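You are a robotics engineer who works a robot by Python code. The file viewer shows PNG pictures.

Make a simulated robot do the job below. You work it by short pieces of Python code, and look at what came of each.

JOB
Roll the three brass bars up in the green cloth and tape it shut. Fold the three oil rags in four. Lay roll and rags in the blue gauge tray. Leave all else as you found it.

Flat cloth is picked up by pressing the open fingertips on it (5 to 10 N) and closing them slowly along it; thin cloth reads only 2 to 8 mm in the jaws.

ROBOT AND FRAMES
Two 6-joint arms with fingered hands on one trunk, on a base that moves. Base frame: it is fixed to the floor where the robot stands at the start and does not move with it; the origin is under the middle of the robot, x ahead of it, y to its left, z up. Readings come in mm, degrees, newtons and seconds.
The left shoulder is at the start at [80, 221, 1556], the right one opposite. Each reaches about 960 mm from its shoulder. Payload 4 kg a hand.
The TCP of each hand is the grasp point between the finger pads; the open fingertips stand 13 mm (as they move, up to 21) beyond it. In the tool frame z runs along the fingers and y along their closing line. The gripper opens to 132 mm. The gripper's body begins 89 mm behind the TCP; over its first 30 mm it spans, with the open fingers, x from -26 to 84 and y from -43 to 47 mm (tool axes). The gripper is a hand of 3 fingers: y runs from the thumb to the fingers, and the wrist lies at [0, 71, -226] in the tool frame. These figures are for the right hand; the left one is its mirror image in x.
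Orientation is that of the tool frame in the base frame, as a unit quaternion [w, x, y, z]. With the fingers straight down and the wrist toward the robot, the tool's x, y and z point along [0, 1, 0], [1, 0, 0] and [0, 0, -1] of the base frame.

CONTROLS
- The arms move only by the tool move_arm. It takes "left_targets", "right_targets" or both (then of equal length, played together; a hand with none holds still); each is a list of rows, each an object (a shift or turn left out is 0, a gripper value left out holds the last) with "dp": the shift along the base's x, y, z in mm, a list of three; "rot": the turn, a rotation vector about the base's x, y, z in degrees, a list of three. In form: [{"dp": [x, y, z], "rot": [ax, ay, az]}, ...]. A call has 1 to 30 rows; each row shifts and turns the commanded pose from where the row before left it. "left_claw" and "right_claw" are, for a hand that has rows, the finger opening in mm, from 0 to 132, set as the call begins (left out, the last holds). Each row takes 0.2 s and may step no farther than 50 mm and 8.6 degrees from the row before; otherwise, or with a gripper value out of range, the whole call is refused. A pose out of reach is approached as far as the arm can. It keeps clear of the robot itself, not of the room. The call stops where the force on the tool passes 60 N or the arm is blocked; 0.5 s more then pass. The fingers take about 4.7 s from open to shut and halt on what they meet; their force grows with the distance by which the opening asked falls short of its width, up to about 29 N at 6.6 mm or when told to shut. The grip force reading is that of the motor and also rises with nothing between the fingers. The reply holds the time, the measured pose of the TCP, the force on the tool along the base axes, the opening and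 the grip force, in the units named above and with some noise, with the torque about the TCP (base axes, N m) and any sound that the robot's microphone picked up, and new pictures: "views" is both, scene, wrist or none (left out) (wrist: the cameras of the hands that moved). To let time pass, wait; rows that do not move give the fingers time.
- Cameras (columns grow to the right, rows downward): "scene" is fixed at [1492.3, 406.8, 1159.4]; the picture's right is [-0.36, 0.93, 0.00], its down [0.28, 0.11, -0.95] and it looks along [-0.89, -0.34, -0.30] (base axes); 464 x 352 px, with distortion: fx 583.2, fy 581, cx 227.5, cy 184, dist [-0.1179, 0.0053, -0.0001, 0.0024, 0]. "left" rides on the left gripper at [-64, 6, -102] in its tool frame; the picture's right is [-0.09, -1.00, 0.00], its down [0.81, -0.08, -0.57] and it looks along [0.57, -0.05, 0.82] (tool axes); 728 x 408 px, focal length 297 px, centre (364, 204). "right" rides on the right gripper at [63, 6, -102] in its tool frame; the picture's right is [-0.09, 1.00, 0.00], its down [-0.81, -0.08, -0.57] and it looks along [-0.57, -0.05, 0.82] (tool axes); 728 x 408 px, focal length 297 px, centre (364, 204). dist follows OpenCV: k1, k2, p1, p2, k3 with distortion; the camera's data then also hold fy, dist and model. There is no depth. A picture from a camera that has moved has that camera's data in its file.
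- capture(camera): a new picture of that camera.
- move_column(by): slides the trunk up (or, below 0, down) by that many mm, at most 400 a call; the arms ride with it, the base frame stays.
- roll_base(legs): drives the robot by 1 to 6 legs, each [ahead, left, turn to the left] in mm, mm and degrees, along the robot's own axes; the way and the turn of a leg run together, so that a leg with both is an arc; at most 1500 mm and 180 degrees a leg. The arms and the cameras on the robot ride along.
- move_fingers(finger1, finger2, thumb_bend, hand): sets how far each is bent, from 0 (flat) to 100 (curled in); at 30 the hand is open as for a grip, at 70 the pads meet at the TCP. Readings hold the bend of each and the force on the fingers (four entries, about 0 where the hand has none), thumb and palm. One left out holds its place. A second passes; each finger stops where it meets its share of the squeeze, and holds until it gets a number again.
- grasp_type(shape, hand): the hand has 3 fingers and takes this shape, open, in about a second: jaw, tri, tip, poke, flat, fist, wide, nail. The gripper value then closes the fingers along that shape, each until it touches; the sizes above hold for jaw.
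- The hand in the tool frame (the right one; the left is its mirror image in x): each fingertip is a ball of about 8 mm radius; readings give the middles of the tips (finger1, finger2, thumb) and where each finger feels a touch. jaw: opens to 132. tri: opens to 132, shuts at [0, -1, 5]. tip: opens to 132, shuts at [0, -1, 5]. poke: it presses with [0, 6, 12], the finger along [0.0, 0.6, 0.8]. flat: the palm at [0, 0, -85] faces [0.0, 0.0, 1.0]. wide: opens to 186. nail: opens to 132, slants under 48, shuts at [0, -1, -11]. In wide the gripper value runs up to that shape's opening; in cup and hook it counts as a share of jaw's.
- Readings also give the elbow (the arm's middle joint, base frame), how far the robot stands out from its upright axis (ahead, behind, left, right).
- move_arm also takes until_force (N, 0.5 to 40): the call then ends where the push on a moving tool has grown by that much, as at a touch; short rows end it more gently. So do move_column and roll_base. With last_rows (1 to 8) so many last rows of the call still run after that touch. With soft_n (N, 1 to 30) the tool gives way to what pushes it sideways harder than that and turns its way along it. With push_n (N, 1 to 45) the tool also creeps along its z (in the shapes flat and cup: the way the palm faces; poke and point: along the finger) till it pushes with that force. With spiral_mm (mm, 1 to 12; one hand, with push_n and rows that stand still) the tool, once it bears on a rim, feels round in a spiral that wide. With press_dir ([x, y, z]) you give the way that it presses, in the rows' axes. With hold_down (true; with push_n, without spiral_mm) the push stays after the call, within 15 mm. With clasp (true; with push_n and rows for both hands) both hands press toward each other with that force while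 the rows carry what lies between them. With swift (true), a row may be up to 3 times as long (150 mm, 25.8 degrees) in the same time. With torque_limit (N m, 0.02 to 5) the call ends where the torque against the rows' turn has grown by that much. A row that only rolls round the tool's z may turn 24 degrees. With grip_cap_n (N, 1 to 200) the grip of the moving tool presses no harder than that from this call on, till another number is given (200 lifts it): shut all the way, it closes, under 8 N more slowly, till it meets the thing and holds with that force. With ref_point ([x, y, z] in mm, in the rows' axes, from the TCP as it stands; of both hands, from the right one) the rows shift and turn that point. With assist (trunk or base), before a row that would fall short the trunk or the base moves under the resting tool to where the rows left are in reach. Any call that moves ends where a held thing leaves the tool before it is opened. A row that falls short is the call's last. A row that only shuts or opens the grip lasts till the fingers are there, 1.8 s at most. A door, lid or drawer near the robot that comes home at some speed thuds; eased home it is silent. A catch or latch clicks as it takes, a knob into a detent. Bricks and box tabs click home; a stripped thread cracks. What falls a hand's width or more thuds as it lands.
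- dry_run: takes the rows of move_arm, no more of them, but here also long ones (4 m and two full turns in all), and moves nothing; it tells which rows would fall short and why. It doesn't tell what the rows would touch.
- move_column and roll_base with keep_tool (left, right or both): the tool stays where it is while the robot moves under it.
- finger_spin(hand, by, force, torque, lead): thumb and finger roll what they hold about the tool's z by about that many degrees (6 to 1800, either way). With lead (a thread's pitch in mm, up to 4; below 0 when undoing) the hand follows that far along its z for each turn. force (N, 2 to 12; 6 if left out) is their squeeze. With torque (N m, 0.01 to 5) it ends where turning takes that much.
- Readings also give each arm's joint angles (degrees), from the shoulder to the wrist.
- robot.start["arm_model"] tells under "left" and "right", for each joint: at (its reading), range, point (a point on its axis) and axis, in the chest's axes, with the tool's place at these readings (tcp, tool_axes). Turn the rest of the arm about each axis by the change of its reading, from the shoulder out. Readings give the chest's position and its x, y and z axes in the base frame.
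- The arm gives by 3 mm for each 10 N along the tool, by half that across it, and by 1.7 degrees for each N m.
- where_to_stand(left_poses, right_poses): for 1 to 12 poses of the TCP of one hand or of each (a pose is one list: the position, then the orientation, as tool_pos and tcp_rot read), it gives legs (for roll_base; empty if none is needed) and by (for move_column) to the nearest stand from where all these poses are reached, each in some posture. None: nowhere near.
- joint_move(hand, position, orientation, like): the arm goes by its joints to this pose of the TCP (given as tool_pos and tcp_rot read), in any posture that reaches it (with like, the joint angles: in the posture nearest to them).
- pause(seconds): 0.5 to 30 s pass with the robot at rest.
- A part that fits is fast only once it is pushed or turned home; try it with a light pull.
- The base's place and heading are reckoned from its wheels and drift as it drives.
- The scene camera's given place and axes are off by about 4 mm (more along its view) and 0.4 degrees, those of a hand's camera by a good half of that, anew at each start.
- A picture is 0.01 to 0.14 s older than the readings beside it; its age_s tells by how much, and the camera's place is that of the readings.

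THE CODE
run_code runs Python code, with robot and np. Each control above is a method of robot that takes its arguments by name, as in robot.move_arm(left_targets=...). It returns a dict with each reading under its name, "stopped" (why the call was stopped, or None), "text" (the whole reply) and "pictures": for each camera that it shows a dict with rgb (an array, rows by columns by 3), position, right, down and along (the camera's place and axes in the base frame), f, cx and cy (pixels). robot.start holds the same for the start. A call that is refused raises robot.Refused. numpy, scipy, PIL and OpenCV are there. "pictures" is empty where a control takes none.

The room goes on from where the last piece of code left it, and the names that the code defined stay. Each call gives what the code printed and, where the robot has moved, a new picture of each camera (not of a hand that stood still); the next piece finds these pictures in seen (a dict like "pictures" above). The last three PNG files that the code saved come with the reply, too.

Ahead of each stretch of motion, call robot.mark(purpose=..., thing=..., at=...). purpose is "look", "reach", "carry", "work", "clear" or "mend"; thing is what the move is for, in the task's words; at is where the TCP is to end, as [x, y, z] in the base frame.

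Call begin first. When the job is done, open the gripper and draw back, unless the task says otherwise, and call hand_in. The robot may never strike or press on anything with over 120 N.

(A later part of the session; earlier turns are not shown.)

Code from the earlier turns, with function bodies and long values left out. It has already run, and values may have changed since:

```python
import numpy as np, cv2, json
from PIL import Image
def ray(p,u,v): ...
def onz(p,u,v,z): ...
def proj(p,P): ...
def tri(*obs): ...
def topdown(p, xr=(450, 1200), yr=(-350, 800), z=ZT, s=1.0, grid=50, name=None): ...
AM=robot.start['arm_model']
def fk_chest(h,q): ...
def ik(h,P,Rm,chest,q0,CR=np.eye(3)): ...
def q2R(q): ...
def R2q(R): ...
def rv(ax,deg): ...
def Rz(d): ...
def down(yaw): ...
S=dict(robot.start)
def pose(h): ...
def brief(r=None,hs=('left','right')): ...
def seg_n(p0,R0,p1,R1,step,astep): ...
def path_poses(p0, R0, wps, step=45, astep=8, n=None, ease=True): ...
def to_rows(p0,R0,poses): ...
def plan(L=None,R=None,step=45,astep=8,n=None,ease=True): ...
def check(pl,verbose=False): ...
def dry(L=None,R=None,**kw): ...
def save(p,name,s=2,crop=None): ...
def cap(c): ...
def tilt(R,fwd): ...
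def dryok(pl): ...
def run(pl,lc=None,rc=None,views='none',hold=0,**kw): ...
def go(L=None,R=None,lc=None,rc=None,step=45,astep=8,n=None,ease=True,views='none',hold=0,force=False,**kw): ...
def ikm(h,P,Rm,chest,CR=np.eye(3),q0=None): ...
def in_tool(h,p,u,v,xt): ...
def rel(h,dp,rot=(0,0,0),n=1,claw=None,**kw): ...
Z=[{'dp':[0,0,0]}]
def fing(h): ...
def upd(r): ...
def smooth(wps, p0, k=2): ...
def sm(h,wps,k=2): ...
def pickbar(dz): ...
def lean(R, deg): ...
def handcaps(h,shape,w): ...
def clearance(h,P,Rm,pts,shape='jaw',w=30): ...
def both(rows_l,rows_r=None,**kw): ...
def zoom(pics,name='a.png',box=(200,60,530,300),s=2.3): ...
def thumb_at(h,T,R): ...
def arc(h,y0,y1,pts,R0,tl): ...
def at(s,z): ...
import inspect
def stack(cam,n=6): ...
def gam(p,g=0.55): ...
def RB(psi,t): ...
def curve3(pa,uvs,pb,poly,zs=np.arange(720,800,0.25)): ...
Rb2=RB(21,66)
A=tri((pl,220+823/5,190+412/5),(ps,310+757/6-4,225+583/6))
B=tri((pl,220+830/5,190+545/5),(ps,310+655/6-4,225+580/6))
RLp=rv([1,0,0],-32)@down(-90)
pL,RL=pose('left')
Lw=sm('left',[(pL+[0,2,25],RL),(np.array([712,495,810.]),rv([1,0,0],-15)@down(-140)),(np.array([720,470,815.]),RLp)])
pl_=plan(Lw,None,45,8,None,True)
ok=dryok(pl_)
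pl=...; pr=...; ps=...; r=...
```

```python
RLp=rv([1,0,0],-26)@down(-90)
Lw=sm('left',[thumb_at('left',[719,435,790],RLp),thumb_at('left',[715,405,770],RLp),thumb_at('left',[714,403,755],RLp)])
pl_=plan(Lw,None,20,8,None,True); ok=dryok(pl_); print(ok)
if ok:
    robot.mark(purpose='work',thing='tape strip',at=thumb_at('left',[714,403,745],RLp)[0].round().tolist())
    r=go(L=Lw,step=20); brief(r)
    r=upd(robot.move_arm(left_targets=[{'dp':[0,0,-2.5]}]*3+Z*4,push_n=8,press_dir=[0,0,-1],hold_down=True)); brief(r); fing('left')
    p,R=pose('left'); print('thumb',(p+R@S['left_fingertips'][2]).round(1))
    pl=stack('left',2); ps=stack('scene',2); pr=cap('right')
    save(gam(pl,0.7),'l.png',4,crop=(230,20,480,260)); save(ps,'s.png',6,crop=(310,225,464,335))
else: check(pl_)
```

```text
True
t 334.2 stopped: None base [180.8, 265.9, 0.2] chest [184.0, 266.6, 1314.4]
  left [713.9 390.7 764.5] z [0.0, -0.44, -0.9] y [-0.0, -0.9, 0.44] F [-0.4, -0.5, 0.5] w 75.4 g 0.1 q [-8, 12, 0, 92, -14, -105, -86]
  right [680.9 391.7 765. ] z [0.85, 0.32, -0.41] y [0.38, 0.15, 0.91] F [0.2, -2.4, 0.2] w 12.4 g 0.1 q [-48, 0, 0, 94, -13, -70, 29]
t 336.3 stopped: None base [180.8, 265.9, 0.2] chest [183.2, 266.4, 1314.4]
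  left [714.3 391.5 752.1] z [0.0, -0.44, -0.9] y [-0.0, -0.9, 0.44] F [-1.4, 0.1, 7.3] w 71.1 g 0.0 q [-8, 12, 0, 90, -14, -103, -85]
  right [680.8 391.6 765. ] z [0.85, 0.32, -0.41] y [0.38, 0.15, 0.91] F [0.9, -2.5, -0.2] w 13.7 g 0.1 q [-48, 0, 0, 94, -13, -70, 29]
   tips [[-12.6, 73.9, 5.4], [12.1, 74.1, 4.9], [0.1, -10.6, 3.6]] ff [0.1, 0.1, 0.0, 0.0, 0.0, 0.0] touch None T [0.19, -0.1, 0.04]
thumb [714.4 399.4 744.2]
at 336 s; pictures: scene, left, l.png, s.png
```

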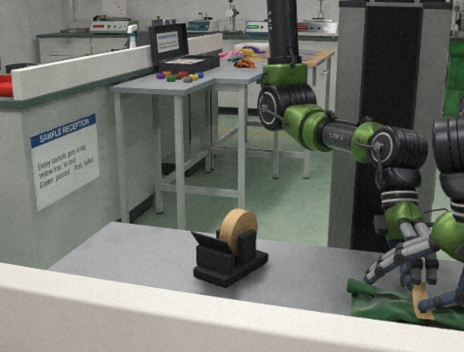

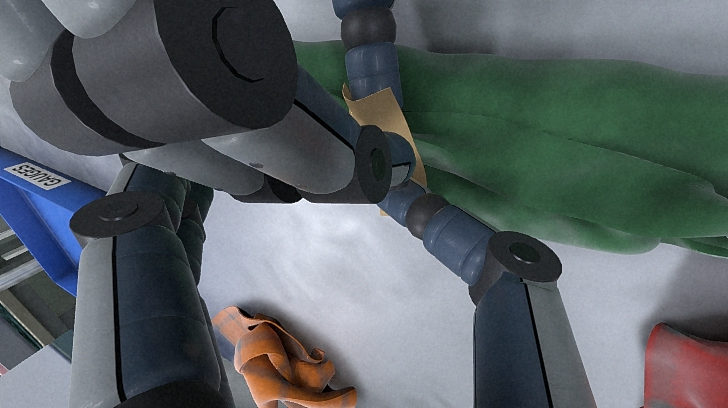

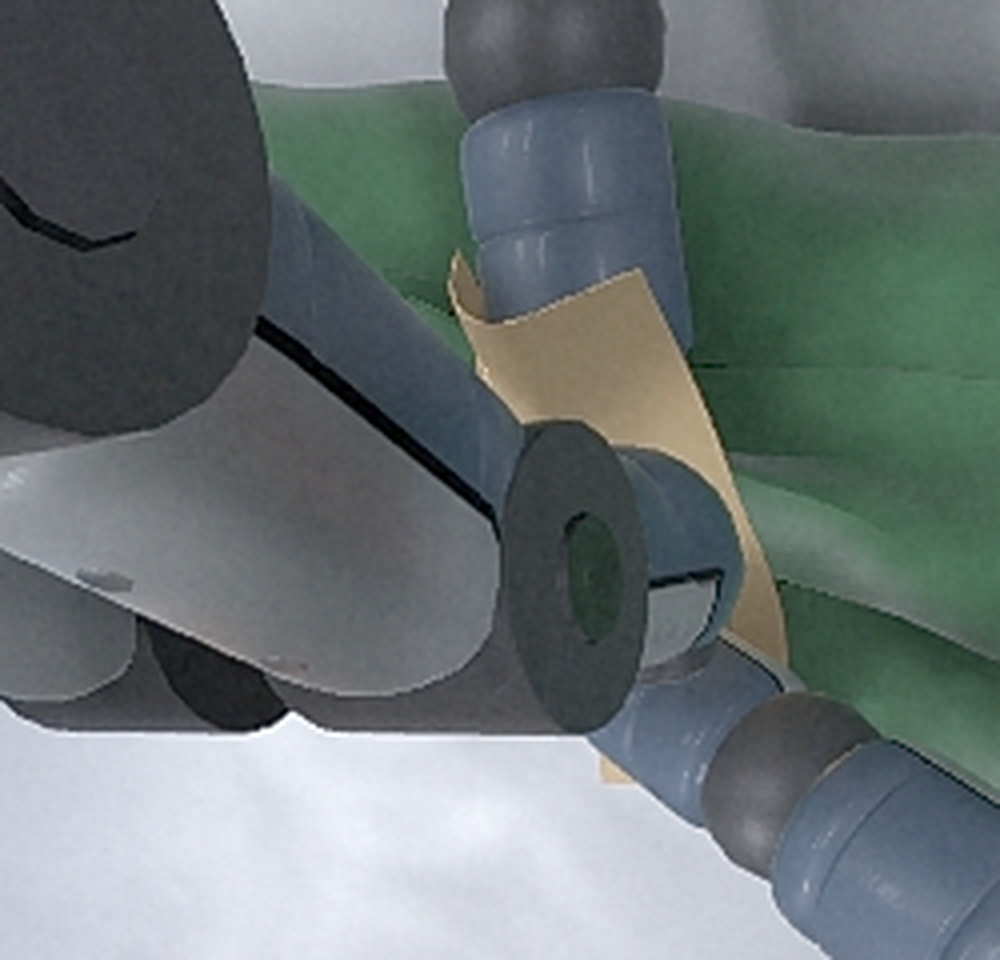

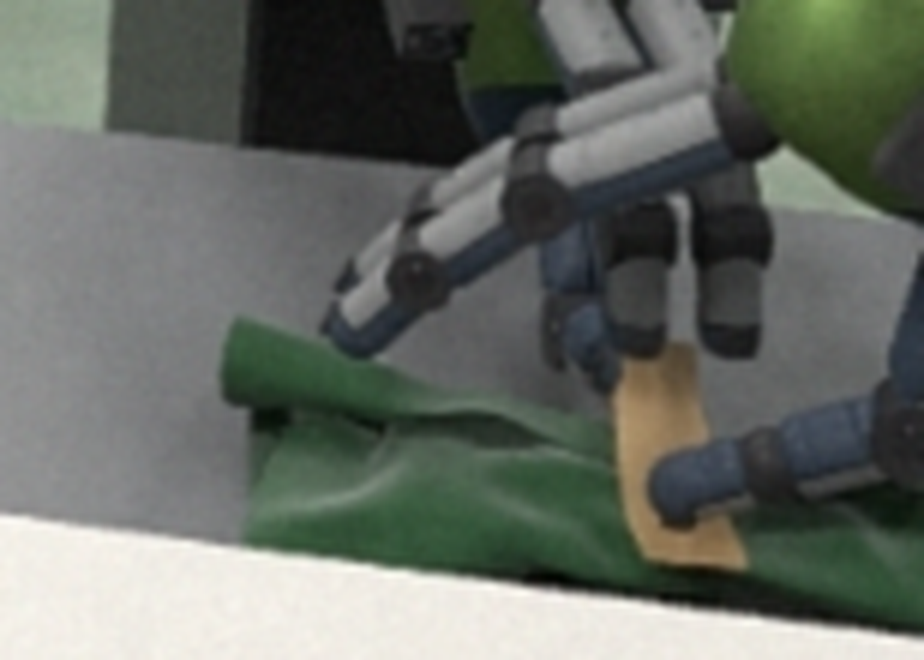

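```python
robot.mark(purpose='clear',thing='tape strip',at=[640,376,772])
pR,RR=pose('right'); dh=np.array([np.cos(np.radians(21)),np.sin(np.radians(21)),0])
r=go(R=[(pR-dh*12+[0,0,1.5],RR),(pR-dh*42+[0,0,7],RR)],step=8,until_force=6); brief(r); fing('right')
pl=stack('left',2); ps=stack('scene',2); pr=cap('right')
save(gam(pl,0.7),'l.png',4,crop=(230,20,480,260)); save(ps,'s.png',6,crop=(310,225,464,335)); save(gam(pr,0.7),'r.png',4,crop=(230,40,480,280))
```

```text
>> ['left_still pressing with: 8']
t 338.6 stopped: None base [180.8, 265.9, 0.2] chest [183.0, 266.3, 1314.4]
  left [714.3 391.4 752.1] z [0.0, -0.44, -0.9] y [-0.0, -0.9, 0.44] F [-0.7, 0.3, 6.7] w 70.9 g 0.1 q [-7, 12, 0, 90, -14, -103, -85]
  right [641.2 375.9 771.7] z [0.85, 0.32, -0.41] y [0.38, 0.15, 0.91] F [0.4, -1.7, 0.0] w 13.0 g 0.1 q [-52, -6, 0, 101, -14, -72, 32]
   tips [[12.3, 14.2, 4.8], [-12.4, 14.5, 5.2], [-0.3, -15.5, 4.2]] ff [0.0, 0.1, 0.0, 0.1, 0.0, 0.0] touch None T [0.18, -0.11, 0.15]
at 339 s; pictures: scene, right, l.png, s.png, r.png
```

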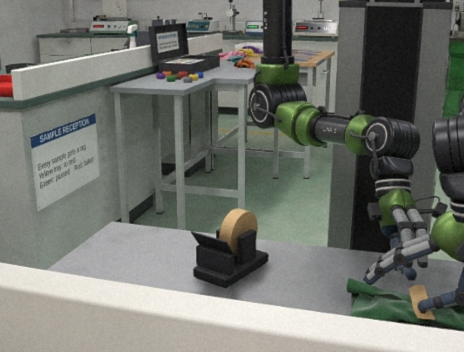

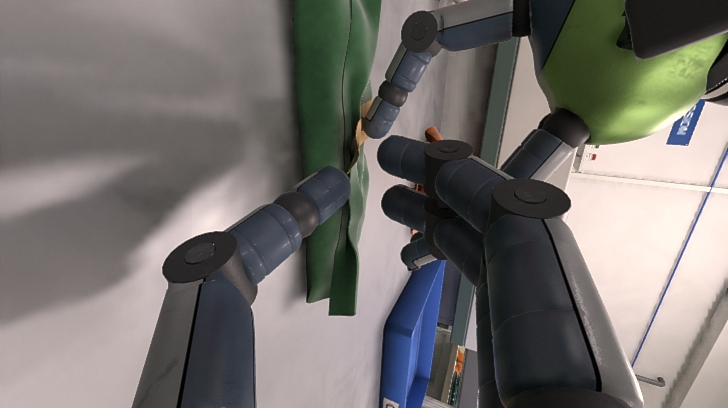

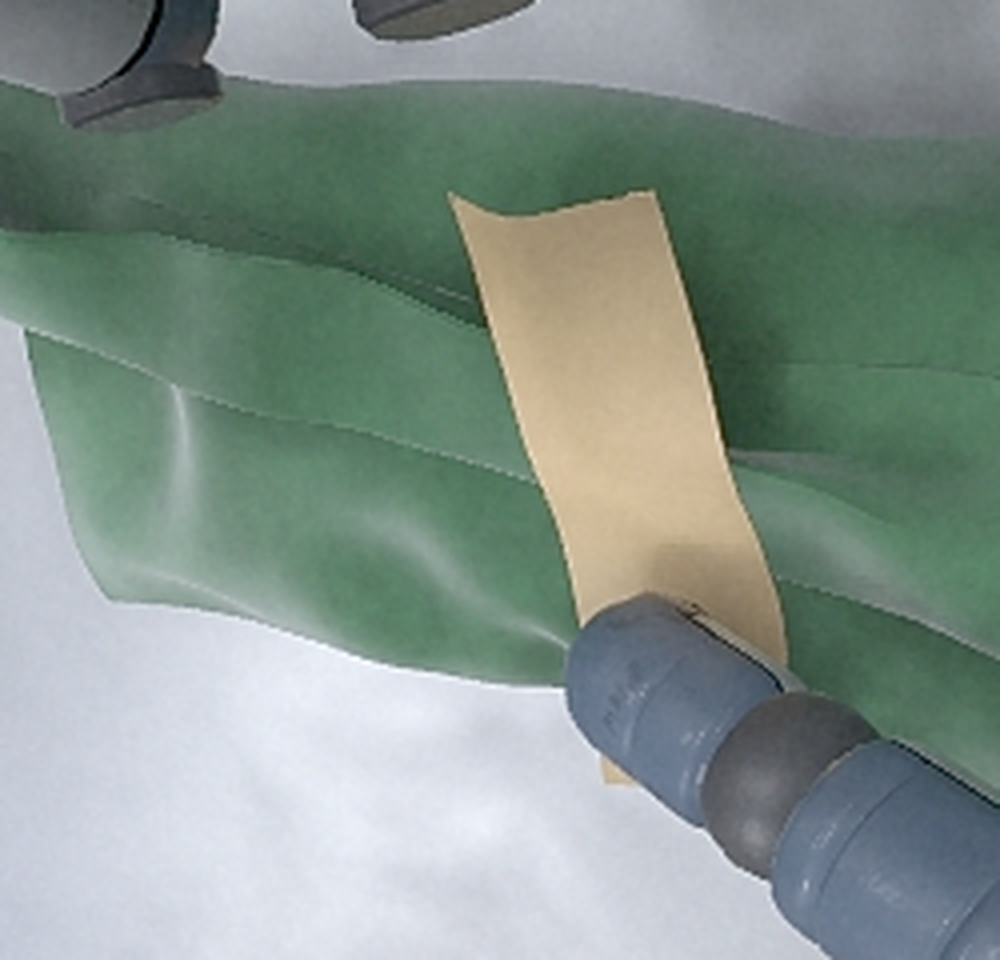

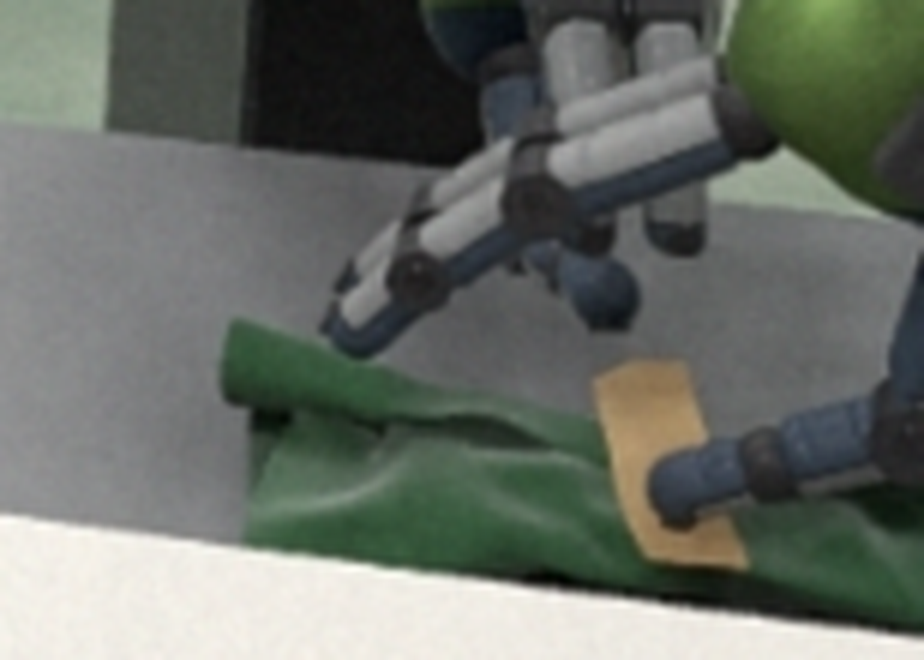

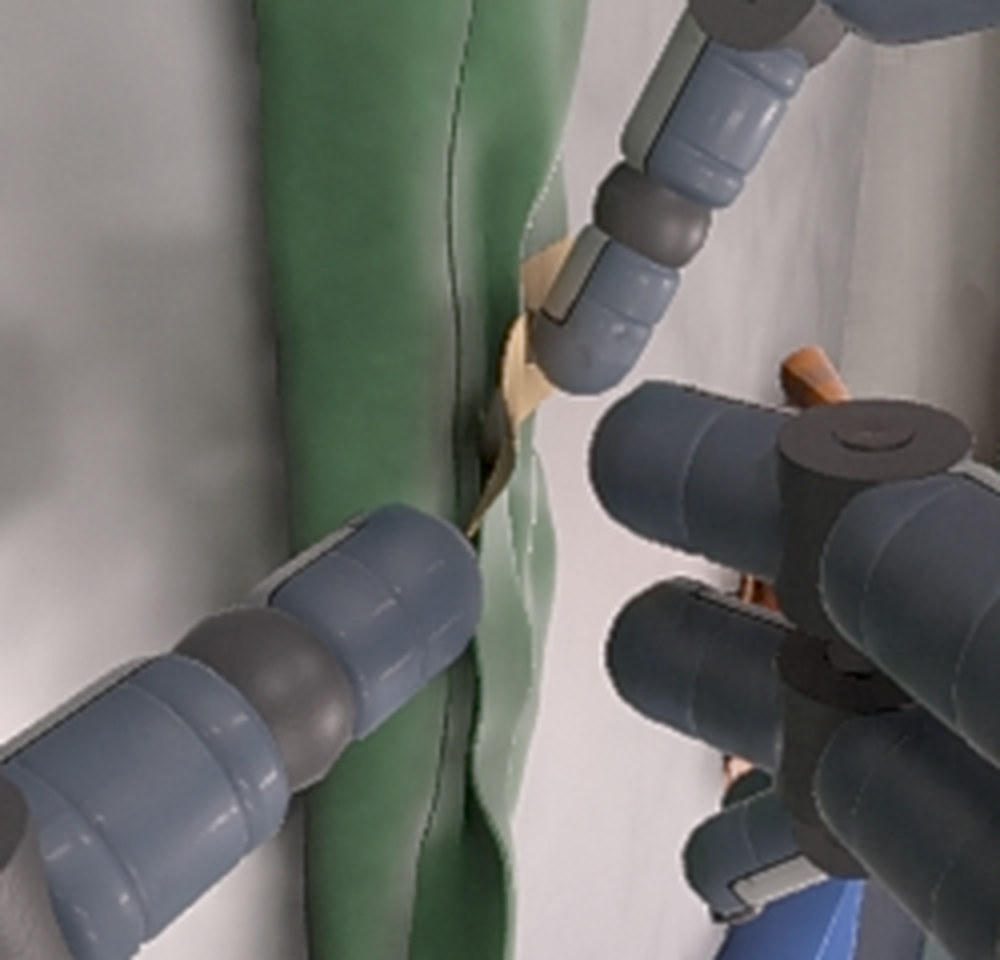

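```python
def thumbpos(h):
    p,R=pose(h); return p+R@np.array(S[h+'_fingertips'][2])
def tap(h,xy,R,zc=757,f=8,other=None):
    t=thumbpos(h)
    W=sm(h,[thumb_at(h,t+[0,0,(zc+3-t[2])],R),thumb_at(h,[xy[0],xy[1],zc+4],R),thumb_at(h,[xy[0],xy[1],zc-3],R)])
    if other is None: r=go(**{h[0].upper():W},step=10)
    else: r=go(L=W,R=other,step=30)
    r=upd(robot.move_arm(**{h+'_targets':[{'dp':[0,0,-2.5]}]*2+Z*4},push_n=f,press_dir=[0,0,-1])); print('thumb',thumbpos(h).round(1),S[h+'_ft_force'])
robot.mark(purpose='work',thing='tape strip',at=[696,386,756])
pR,RR=pose('right')
tap('left',(697,397),RLp,zc=760,other=[(pR+[-30,-70,45],tilt(down(50),62))])
tap('left',(681,392),RLp,zc=759)
pl=stack('left',2); ps=stack('scene',2); pr=cap('right')
save(gam(pl,0.7),'l.png',4,crop=(230,40,480,320)); save(ps,'s.png',6,crop=(310,225,464,335))
```

```text
thumb [696.9 398.2 745.9] [-0.7, 0.8, 7.0]
thumb [681.4 392.3 747.2] [-1.3, 0.5, 8.2]
at 346 s; pictures: scene, right, left, l.png, s.png
```

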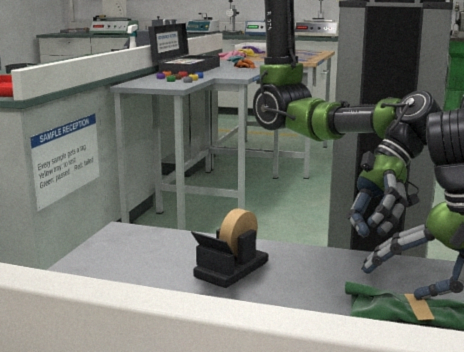

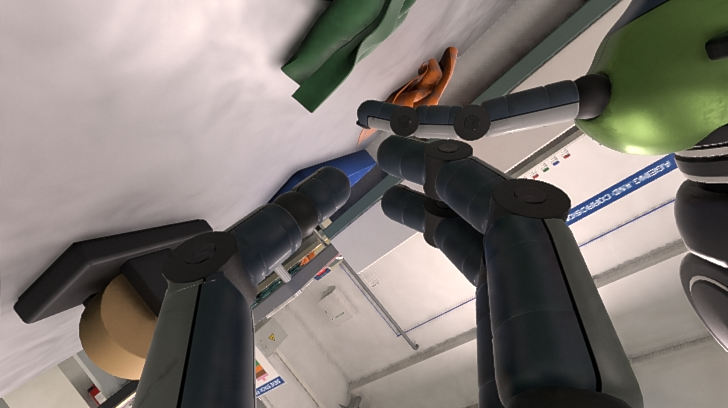

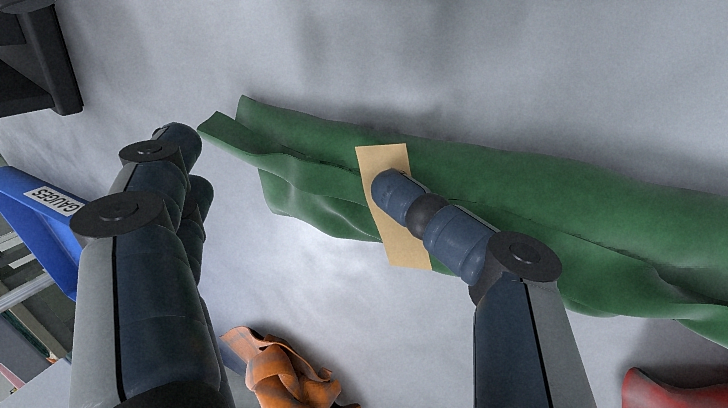

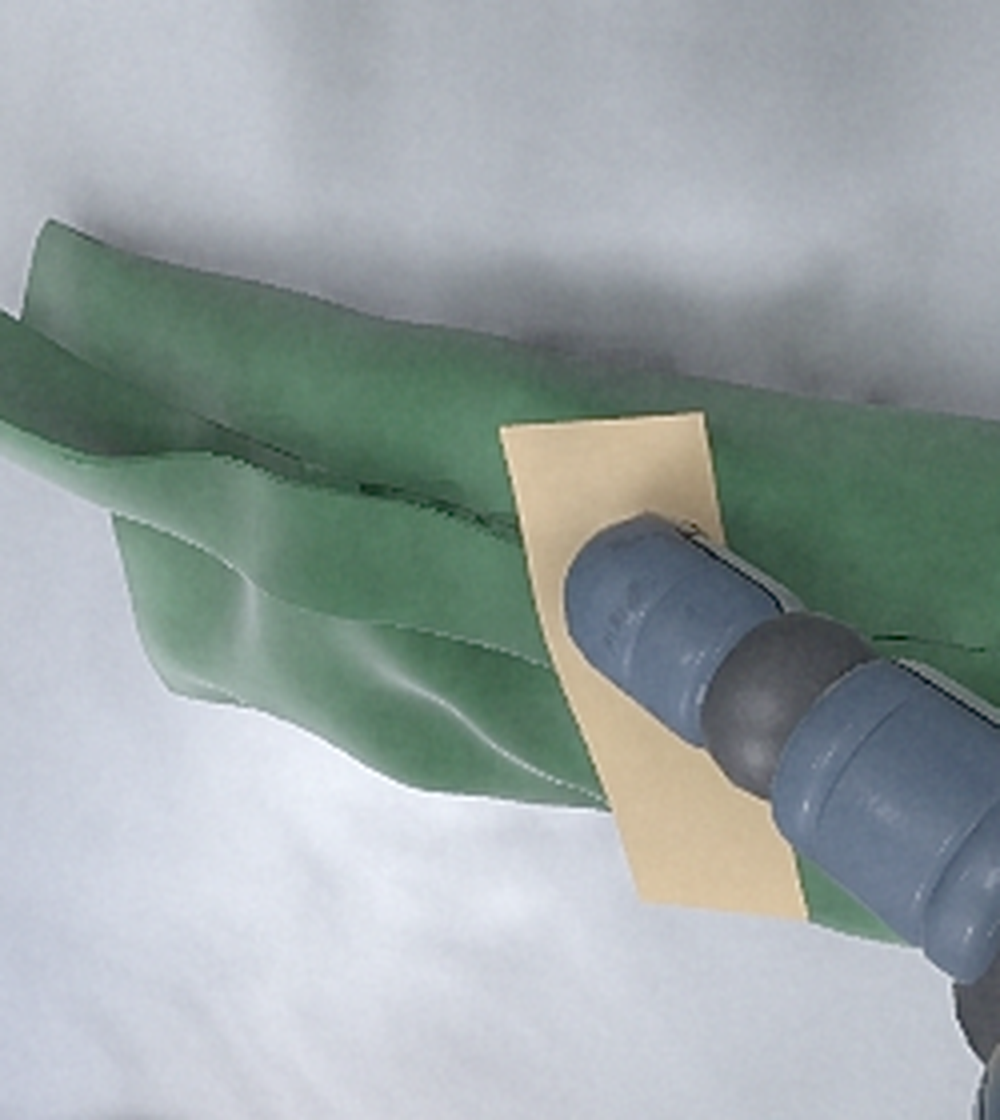

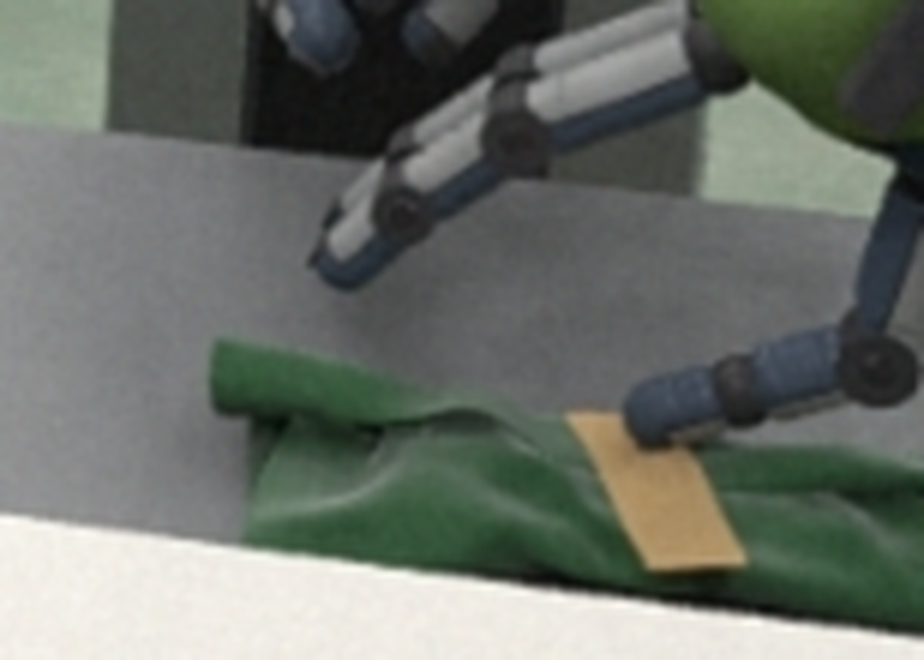

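```python
def touchdown(xy,z,R,zc=759):
    t=thumbpos('left')
    W=sm('left',[thumb_at('left',[t[0],t[1],zc+3],R),thumb_at('left',[xy[0],xy[1],zc+3],R),thumb_at('left',[xy[0],xy[1],752],R)])
    go(L=W,step=14)
    r=go(L=[thumb_at('left',[xy[0]+(2 if xy[0]<700 else -2),xy[1],z],R)],step=4,until_force=6,hold=1); print(thumbpos('left').round(1),S['left_ft_force'],r['stopped'])
robot.mark(purpose='work',thing='tape strip',at=[668,380,750])
touchdown((666,389),739,RLp,zc=755)
robot.mark(purpose='work',thing='tape strip',at=[727,398,746])
touchdown((729,407),736,RLp,zc=757)
robot.mark(purpose='clear',thing='tape strip',at=[735,440,830])
t=thumbpos('left'); pL,RL=pose('left')
r=go(L=sm('left',[(pL+[4,0,20],RL),(np.array([742,420,815.]),rv([1,0,0],-15)@down(-100))]),step=20); brief(r)
pl=stack('left',2); ps=stack('scene',2)
save(gam(pl,0.7),'l.png',2); save(ps,'s.png',6,crop=(310,225,464,335))
```

```text
[667.8 389.3 739.8] [-2.4, -0.2, 2.3] None
[727.5 407.1 736.5] [0.0, -0.6, 1.0] None
t 353.3 stopped: None base [180.8, 265.9, 0.2] chest [183.9, 266.4, 1314.3]
  left [741.2 420.5 814.8] z [0.0, -0.26, -0.96] y [-0.17, -0.95, 0.26] F [-0.6, -0.5, -0.1] w 75.2 g 0.1 q [-9, 16, 0, 95, -26, -106, -98]
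  right [612.5 305.5 816.5] z [0.88, 0.0, -0.47] y [0.3, 0.76, 0.57] F [1.1, -2.7, -0.1] w 13.0 g 0.1 q [-62, -4, 0, 104, -44, -109, 16]
at 353 s; pictures: scene, left, l.png, s.png
```

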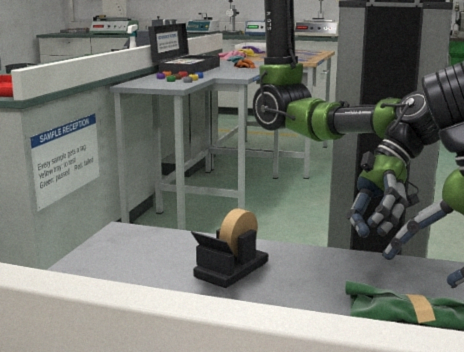

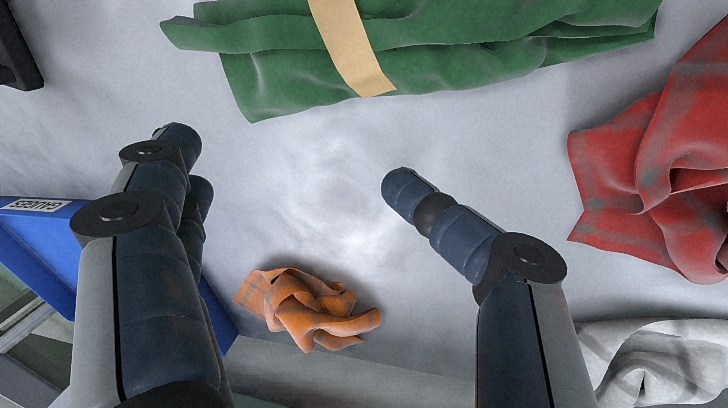

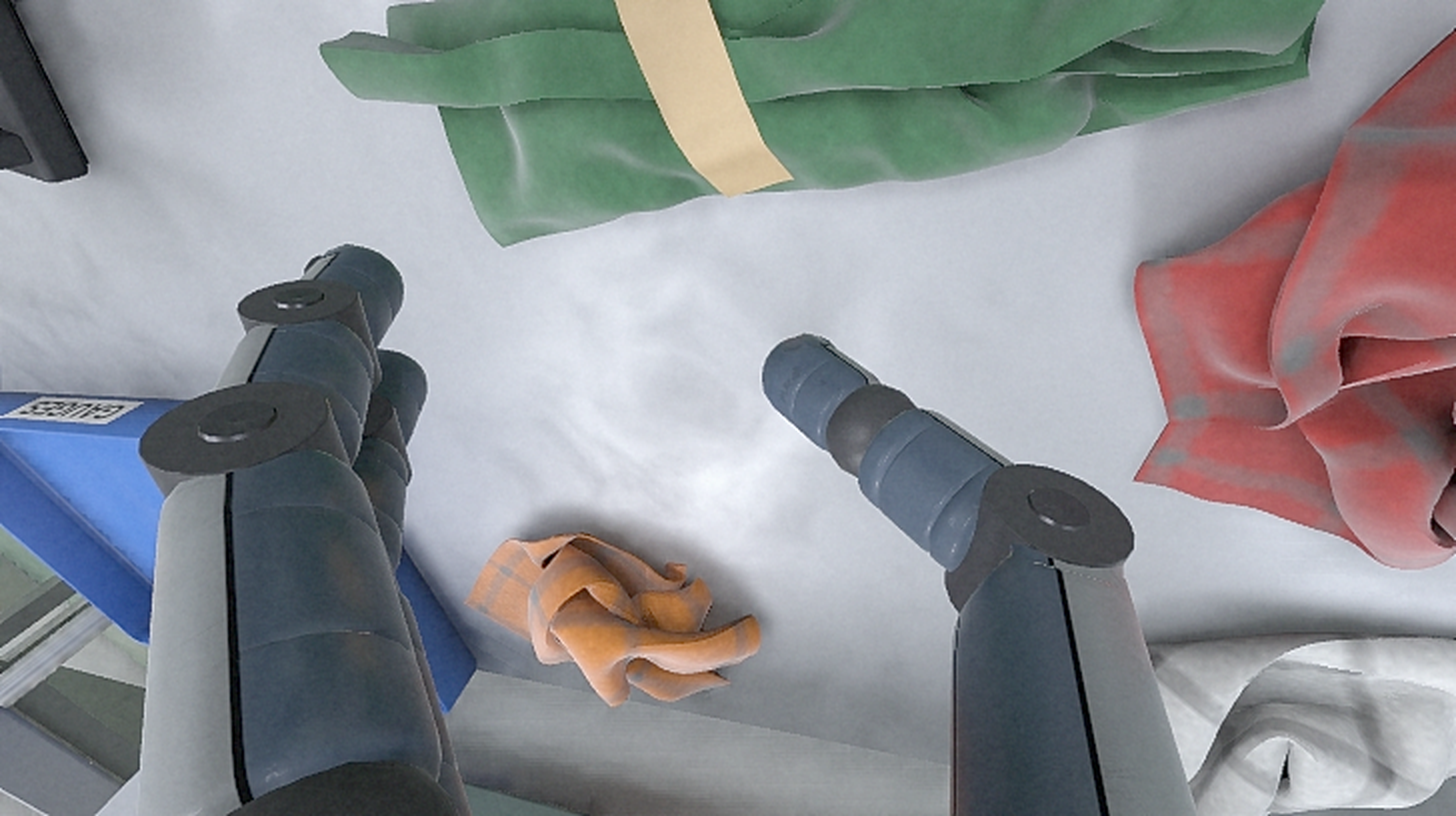

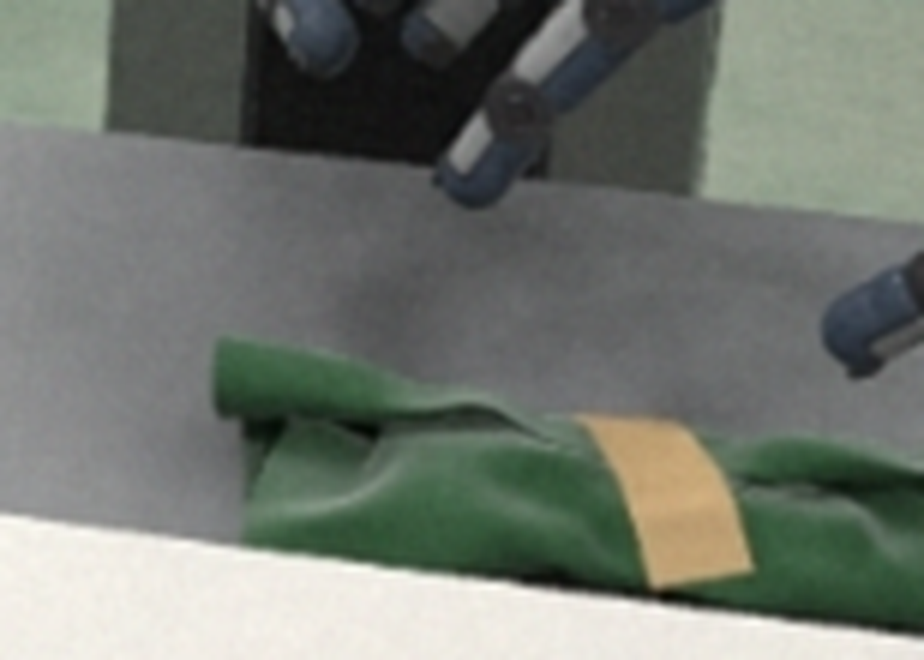

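```python
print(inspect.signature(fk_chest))
print(AM['right'].keys() if isinstance(AM['right'],dict) else type(AM['right']))
print(json.dumps(AM['right'])[:1500])
print(ikm('right',np.array([850,200,735.]),down(175),np.array(S['chest position'])))
print(fk_chest('right',np.array(S['right_joint angles'])))
```

```text
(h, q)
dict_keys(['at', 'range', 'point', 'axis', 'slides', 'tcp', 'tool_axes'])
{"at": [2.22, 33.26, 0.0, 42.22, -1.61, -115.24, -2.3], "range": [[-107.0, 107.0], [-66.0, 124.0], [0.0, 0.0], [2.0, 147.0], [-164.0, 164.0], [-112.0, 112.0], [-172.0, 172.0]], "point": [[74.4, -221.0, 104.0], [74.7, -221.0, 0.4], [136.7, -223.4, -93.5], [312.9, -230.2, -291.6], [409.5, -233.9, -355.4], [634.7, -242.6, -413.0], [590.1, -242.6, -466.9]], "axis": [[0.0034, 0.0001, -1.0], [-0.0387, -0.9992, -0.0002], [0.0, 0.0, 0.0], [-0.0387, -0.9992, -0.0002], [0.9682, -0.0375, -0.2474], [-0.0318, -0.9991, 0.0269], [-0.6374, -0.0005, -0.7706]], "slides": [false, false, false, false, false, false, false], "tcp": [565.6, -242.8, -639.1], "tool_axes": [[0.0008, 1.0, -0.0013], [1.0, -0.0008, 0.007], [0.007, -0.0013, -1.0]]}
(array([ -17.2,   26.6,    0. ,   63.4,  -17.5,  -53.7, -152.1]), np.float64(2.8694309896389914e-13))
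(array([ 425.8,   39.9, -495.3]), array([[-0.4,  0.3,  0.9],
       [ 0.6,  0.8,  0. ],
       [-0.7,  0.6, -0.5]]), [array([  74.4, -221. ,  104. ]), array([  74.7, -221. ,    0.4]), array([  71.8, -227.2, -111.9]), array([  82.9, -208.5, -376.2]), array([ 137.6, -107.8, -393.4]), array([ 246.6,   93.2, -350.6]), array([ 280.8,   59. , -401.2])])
at 353 s; pictures: none, as the robot has not moved
```

```python
robot.mark(purpose='reach',thing='orange rag',at=[900,215,840])
pR,RR=pose('right'); pL,RL=pose('left')
RRt=tilt(down(178),14); RLt=tilt(down(-178),14)
Rw=sm('right',[(np.array([660,255,865.]),tilt(down(95),52)),(np.array([760,215,880.]),tilt(down(145),28)),(np.array([905,215,850.]),RRt)])
Lw=sm('left',[(np.array([790,420,850.]),tilt(down(-135),8)),(np.array([905,385,850.]),RLt)])
pl_=plan(Lw,Rw,45,8,None,True); ok=dryok(pl_); print(ok)
if ok:
    r=go(L=Lw,R=Rw,lc=30,rc=30,grip_cap_n=200); brief(r)
    pl=stack('left',3); pr=stack('right',3)
    save(gam(pl,0.8),'l.png',2); save(gam(pr,0.8),'r.png',2)
else: check(pl_)
```

```text
True
t 357.6 stopped: None base [180.8, 265.9, 0.2] chest [185.3, 266.2, 1314.4]
  left [904.3 384.3 850.4] z [0.24, -0.0, -0.97] y [-0.97, -0.03, -0.24] F [0.1, 0.9, -0.3] w 30.8 g 0.0 q [-11, 24, 0, 83, -13, -54, -164]
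  right [904.8 215.  850.2] z [0.25, -0.0, -0.97] y [-0.97, 0.04, -0.25] F [-0.1, -0.8, 0.3] w 31.7 g 0.0 q [-18, 27, 0, 78, -20, -55, -156]
at 358 s; pictures: scene, right, left, l.png, r.png
```

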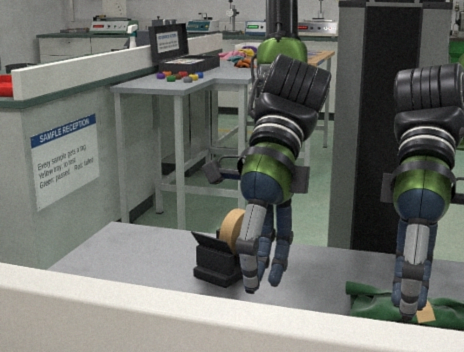

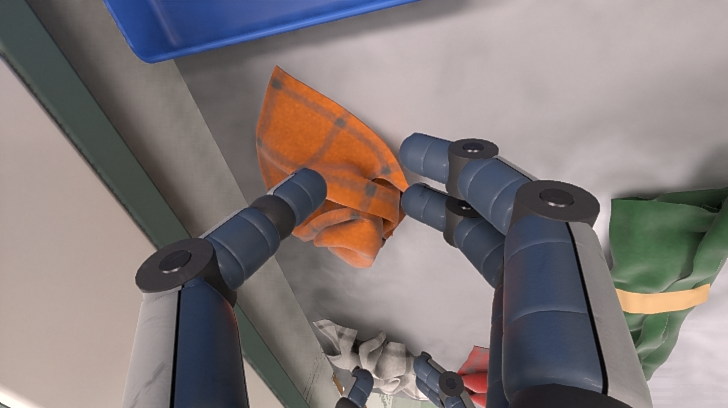

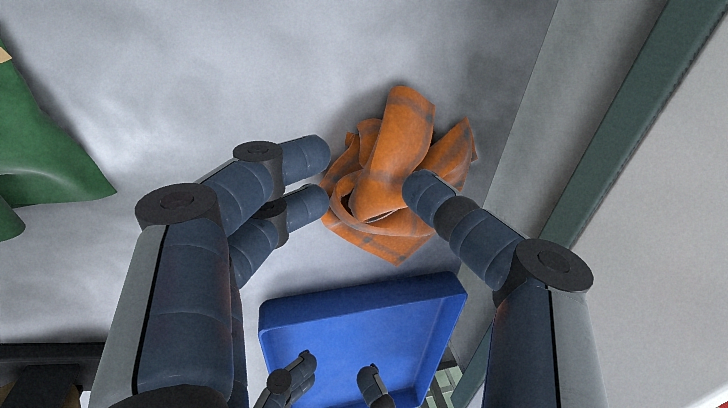

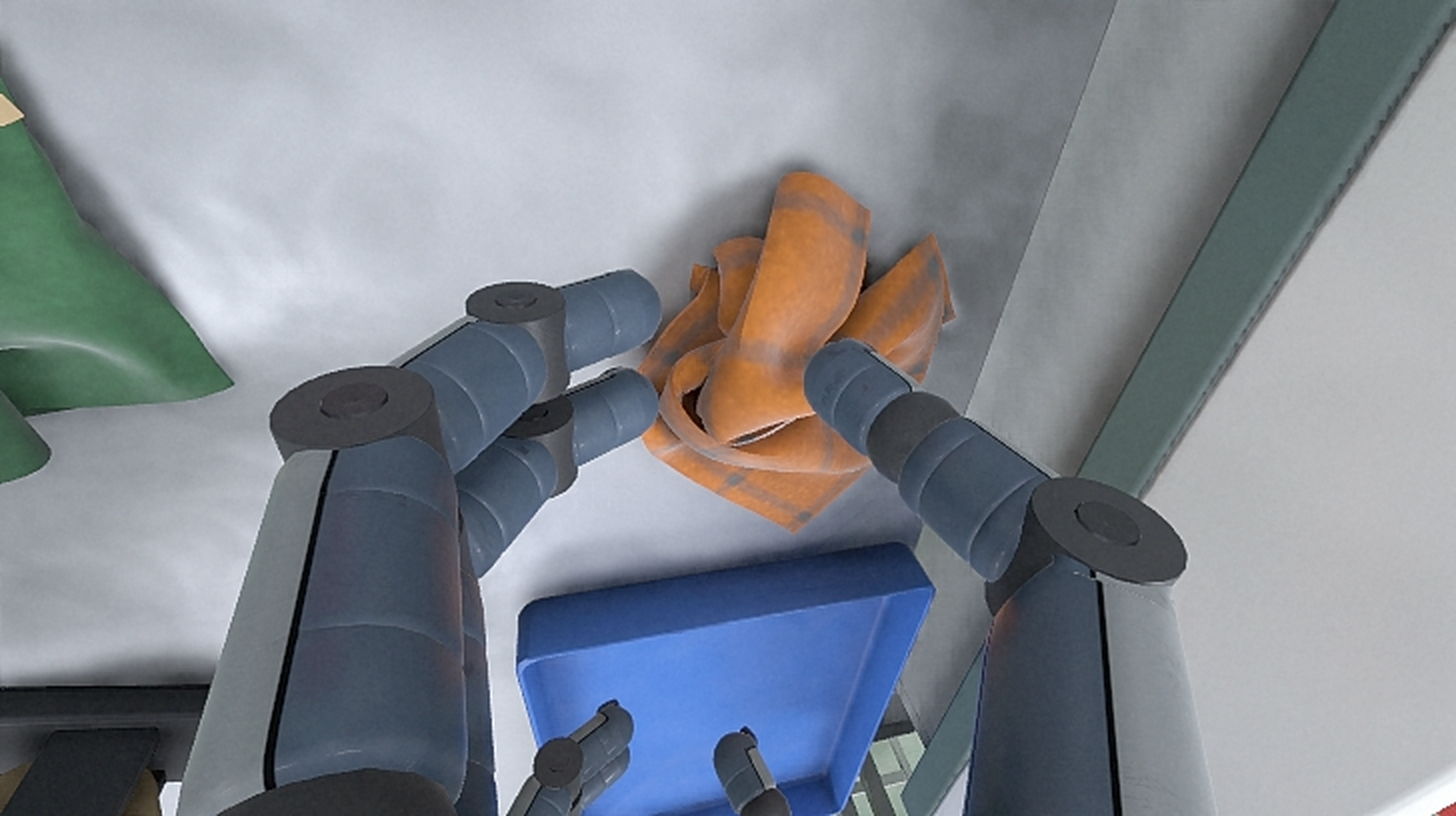

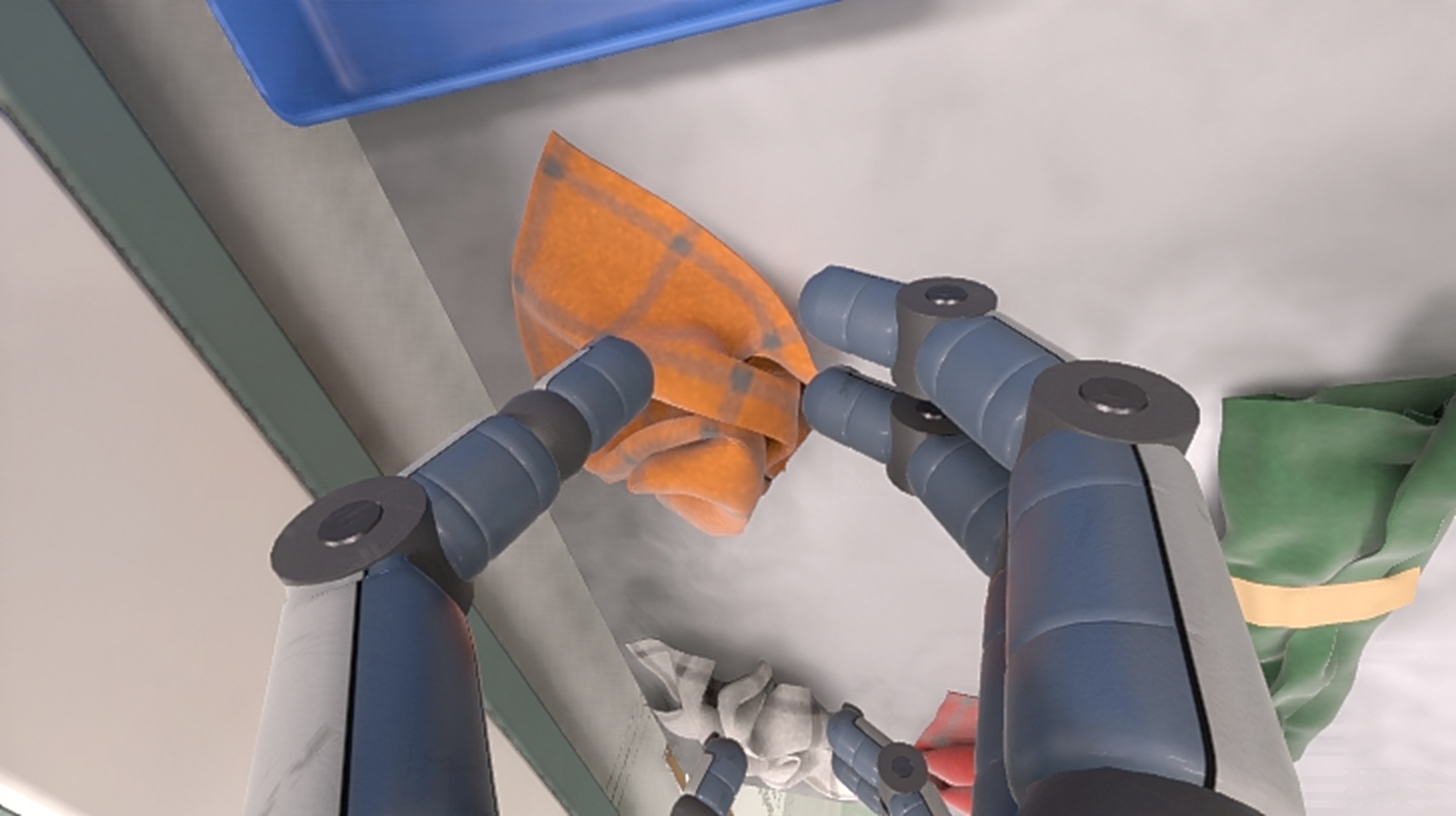

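```python
pl=stack('left',6); pr=stack('right',6)
save(pl,'l.png',7,crop=(310,75,490,275)); save(pr,'r.png',6,crop=(240,55,420,280))
a=topdown(pl,xr=(880,1080),yr=(160,420),z=735,s=3,grid=20); b=topdown(pr,xr=(880,1080),yr=(160,420),z=735,s=3,grid=20)
Image.fromarray(np.hstack([a,b])).save('a.png')
print(tri((pr,277,65.5),(pl,397.5,266)))
```

```text
(array([1003.9,  187.5,  722.9]), [0.1, 0.1])
at 358 s; pictures: l.png, r.png, a.png
```

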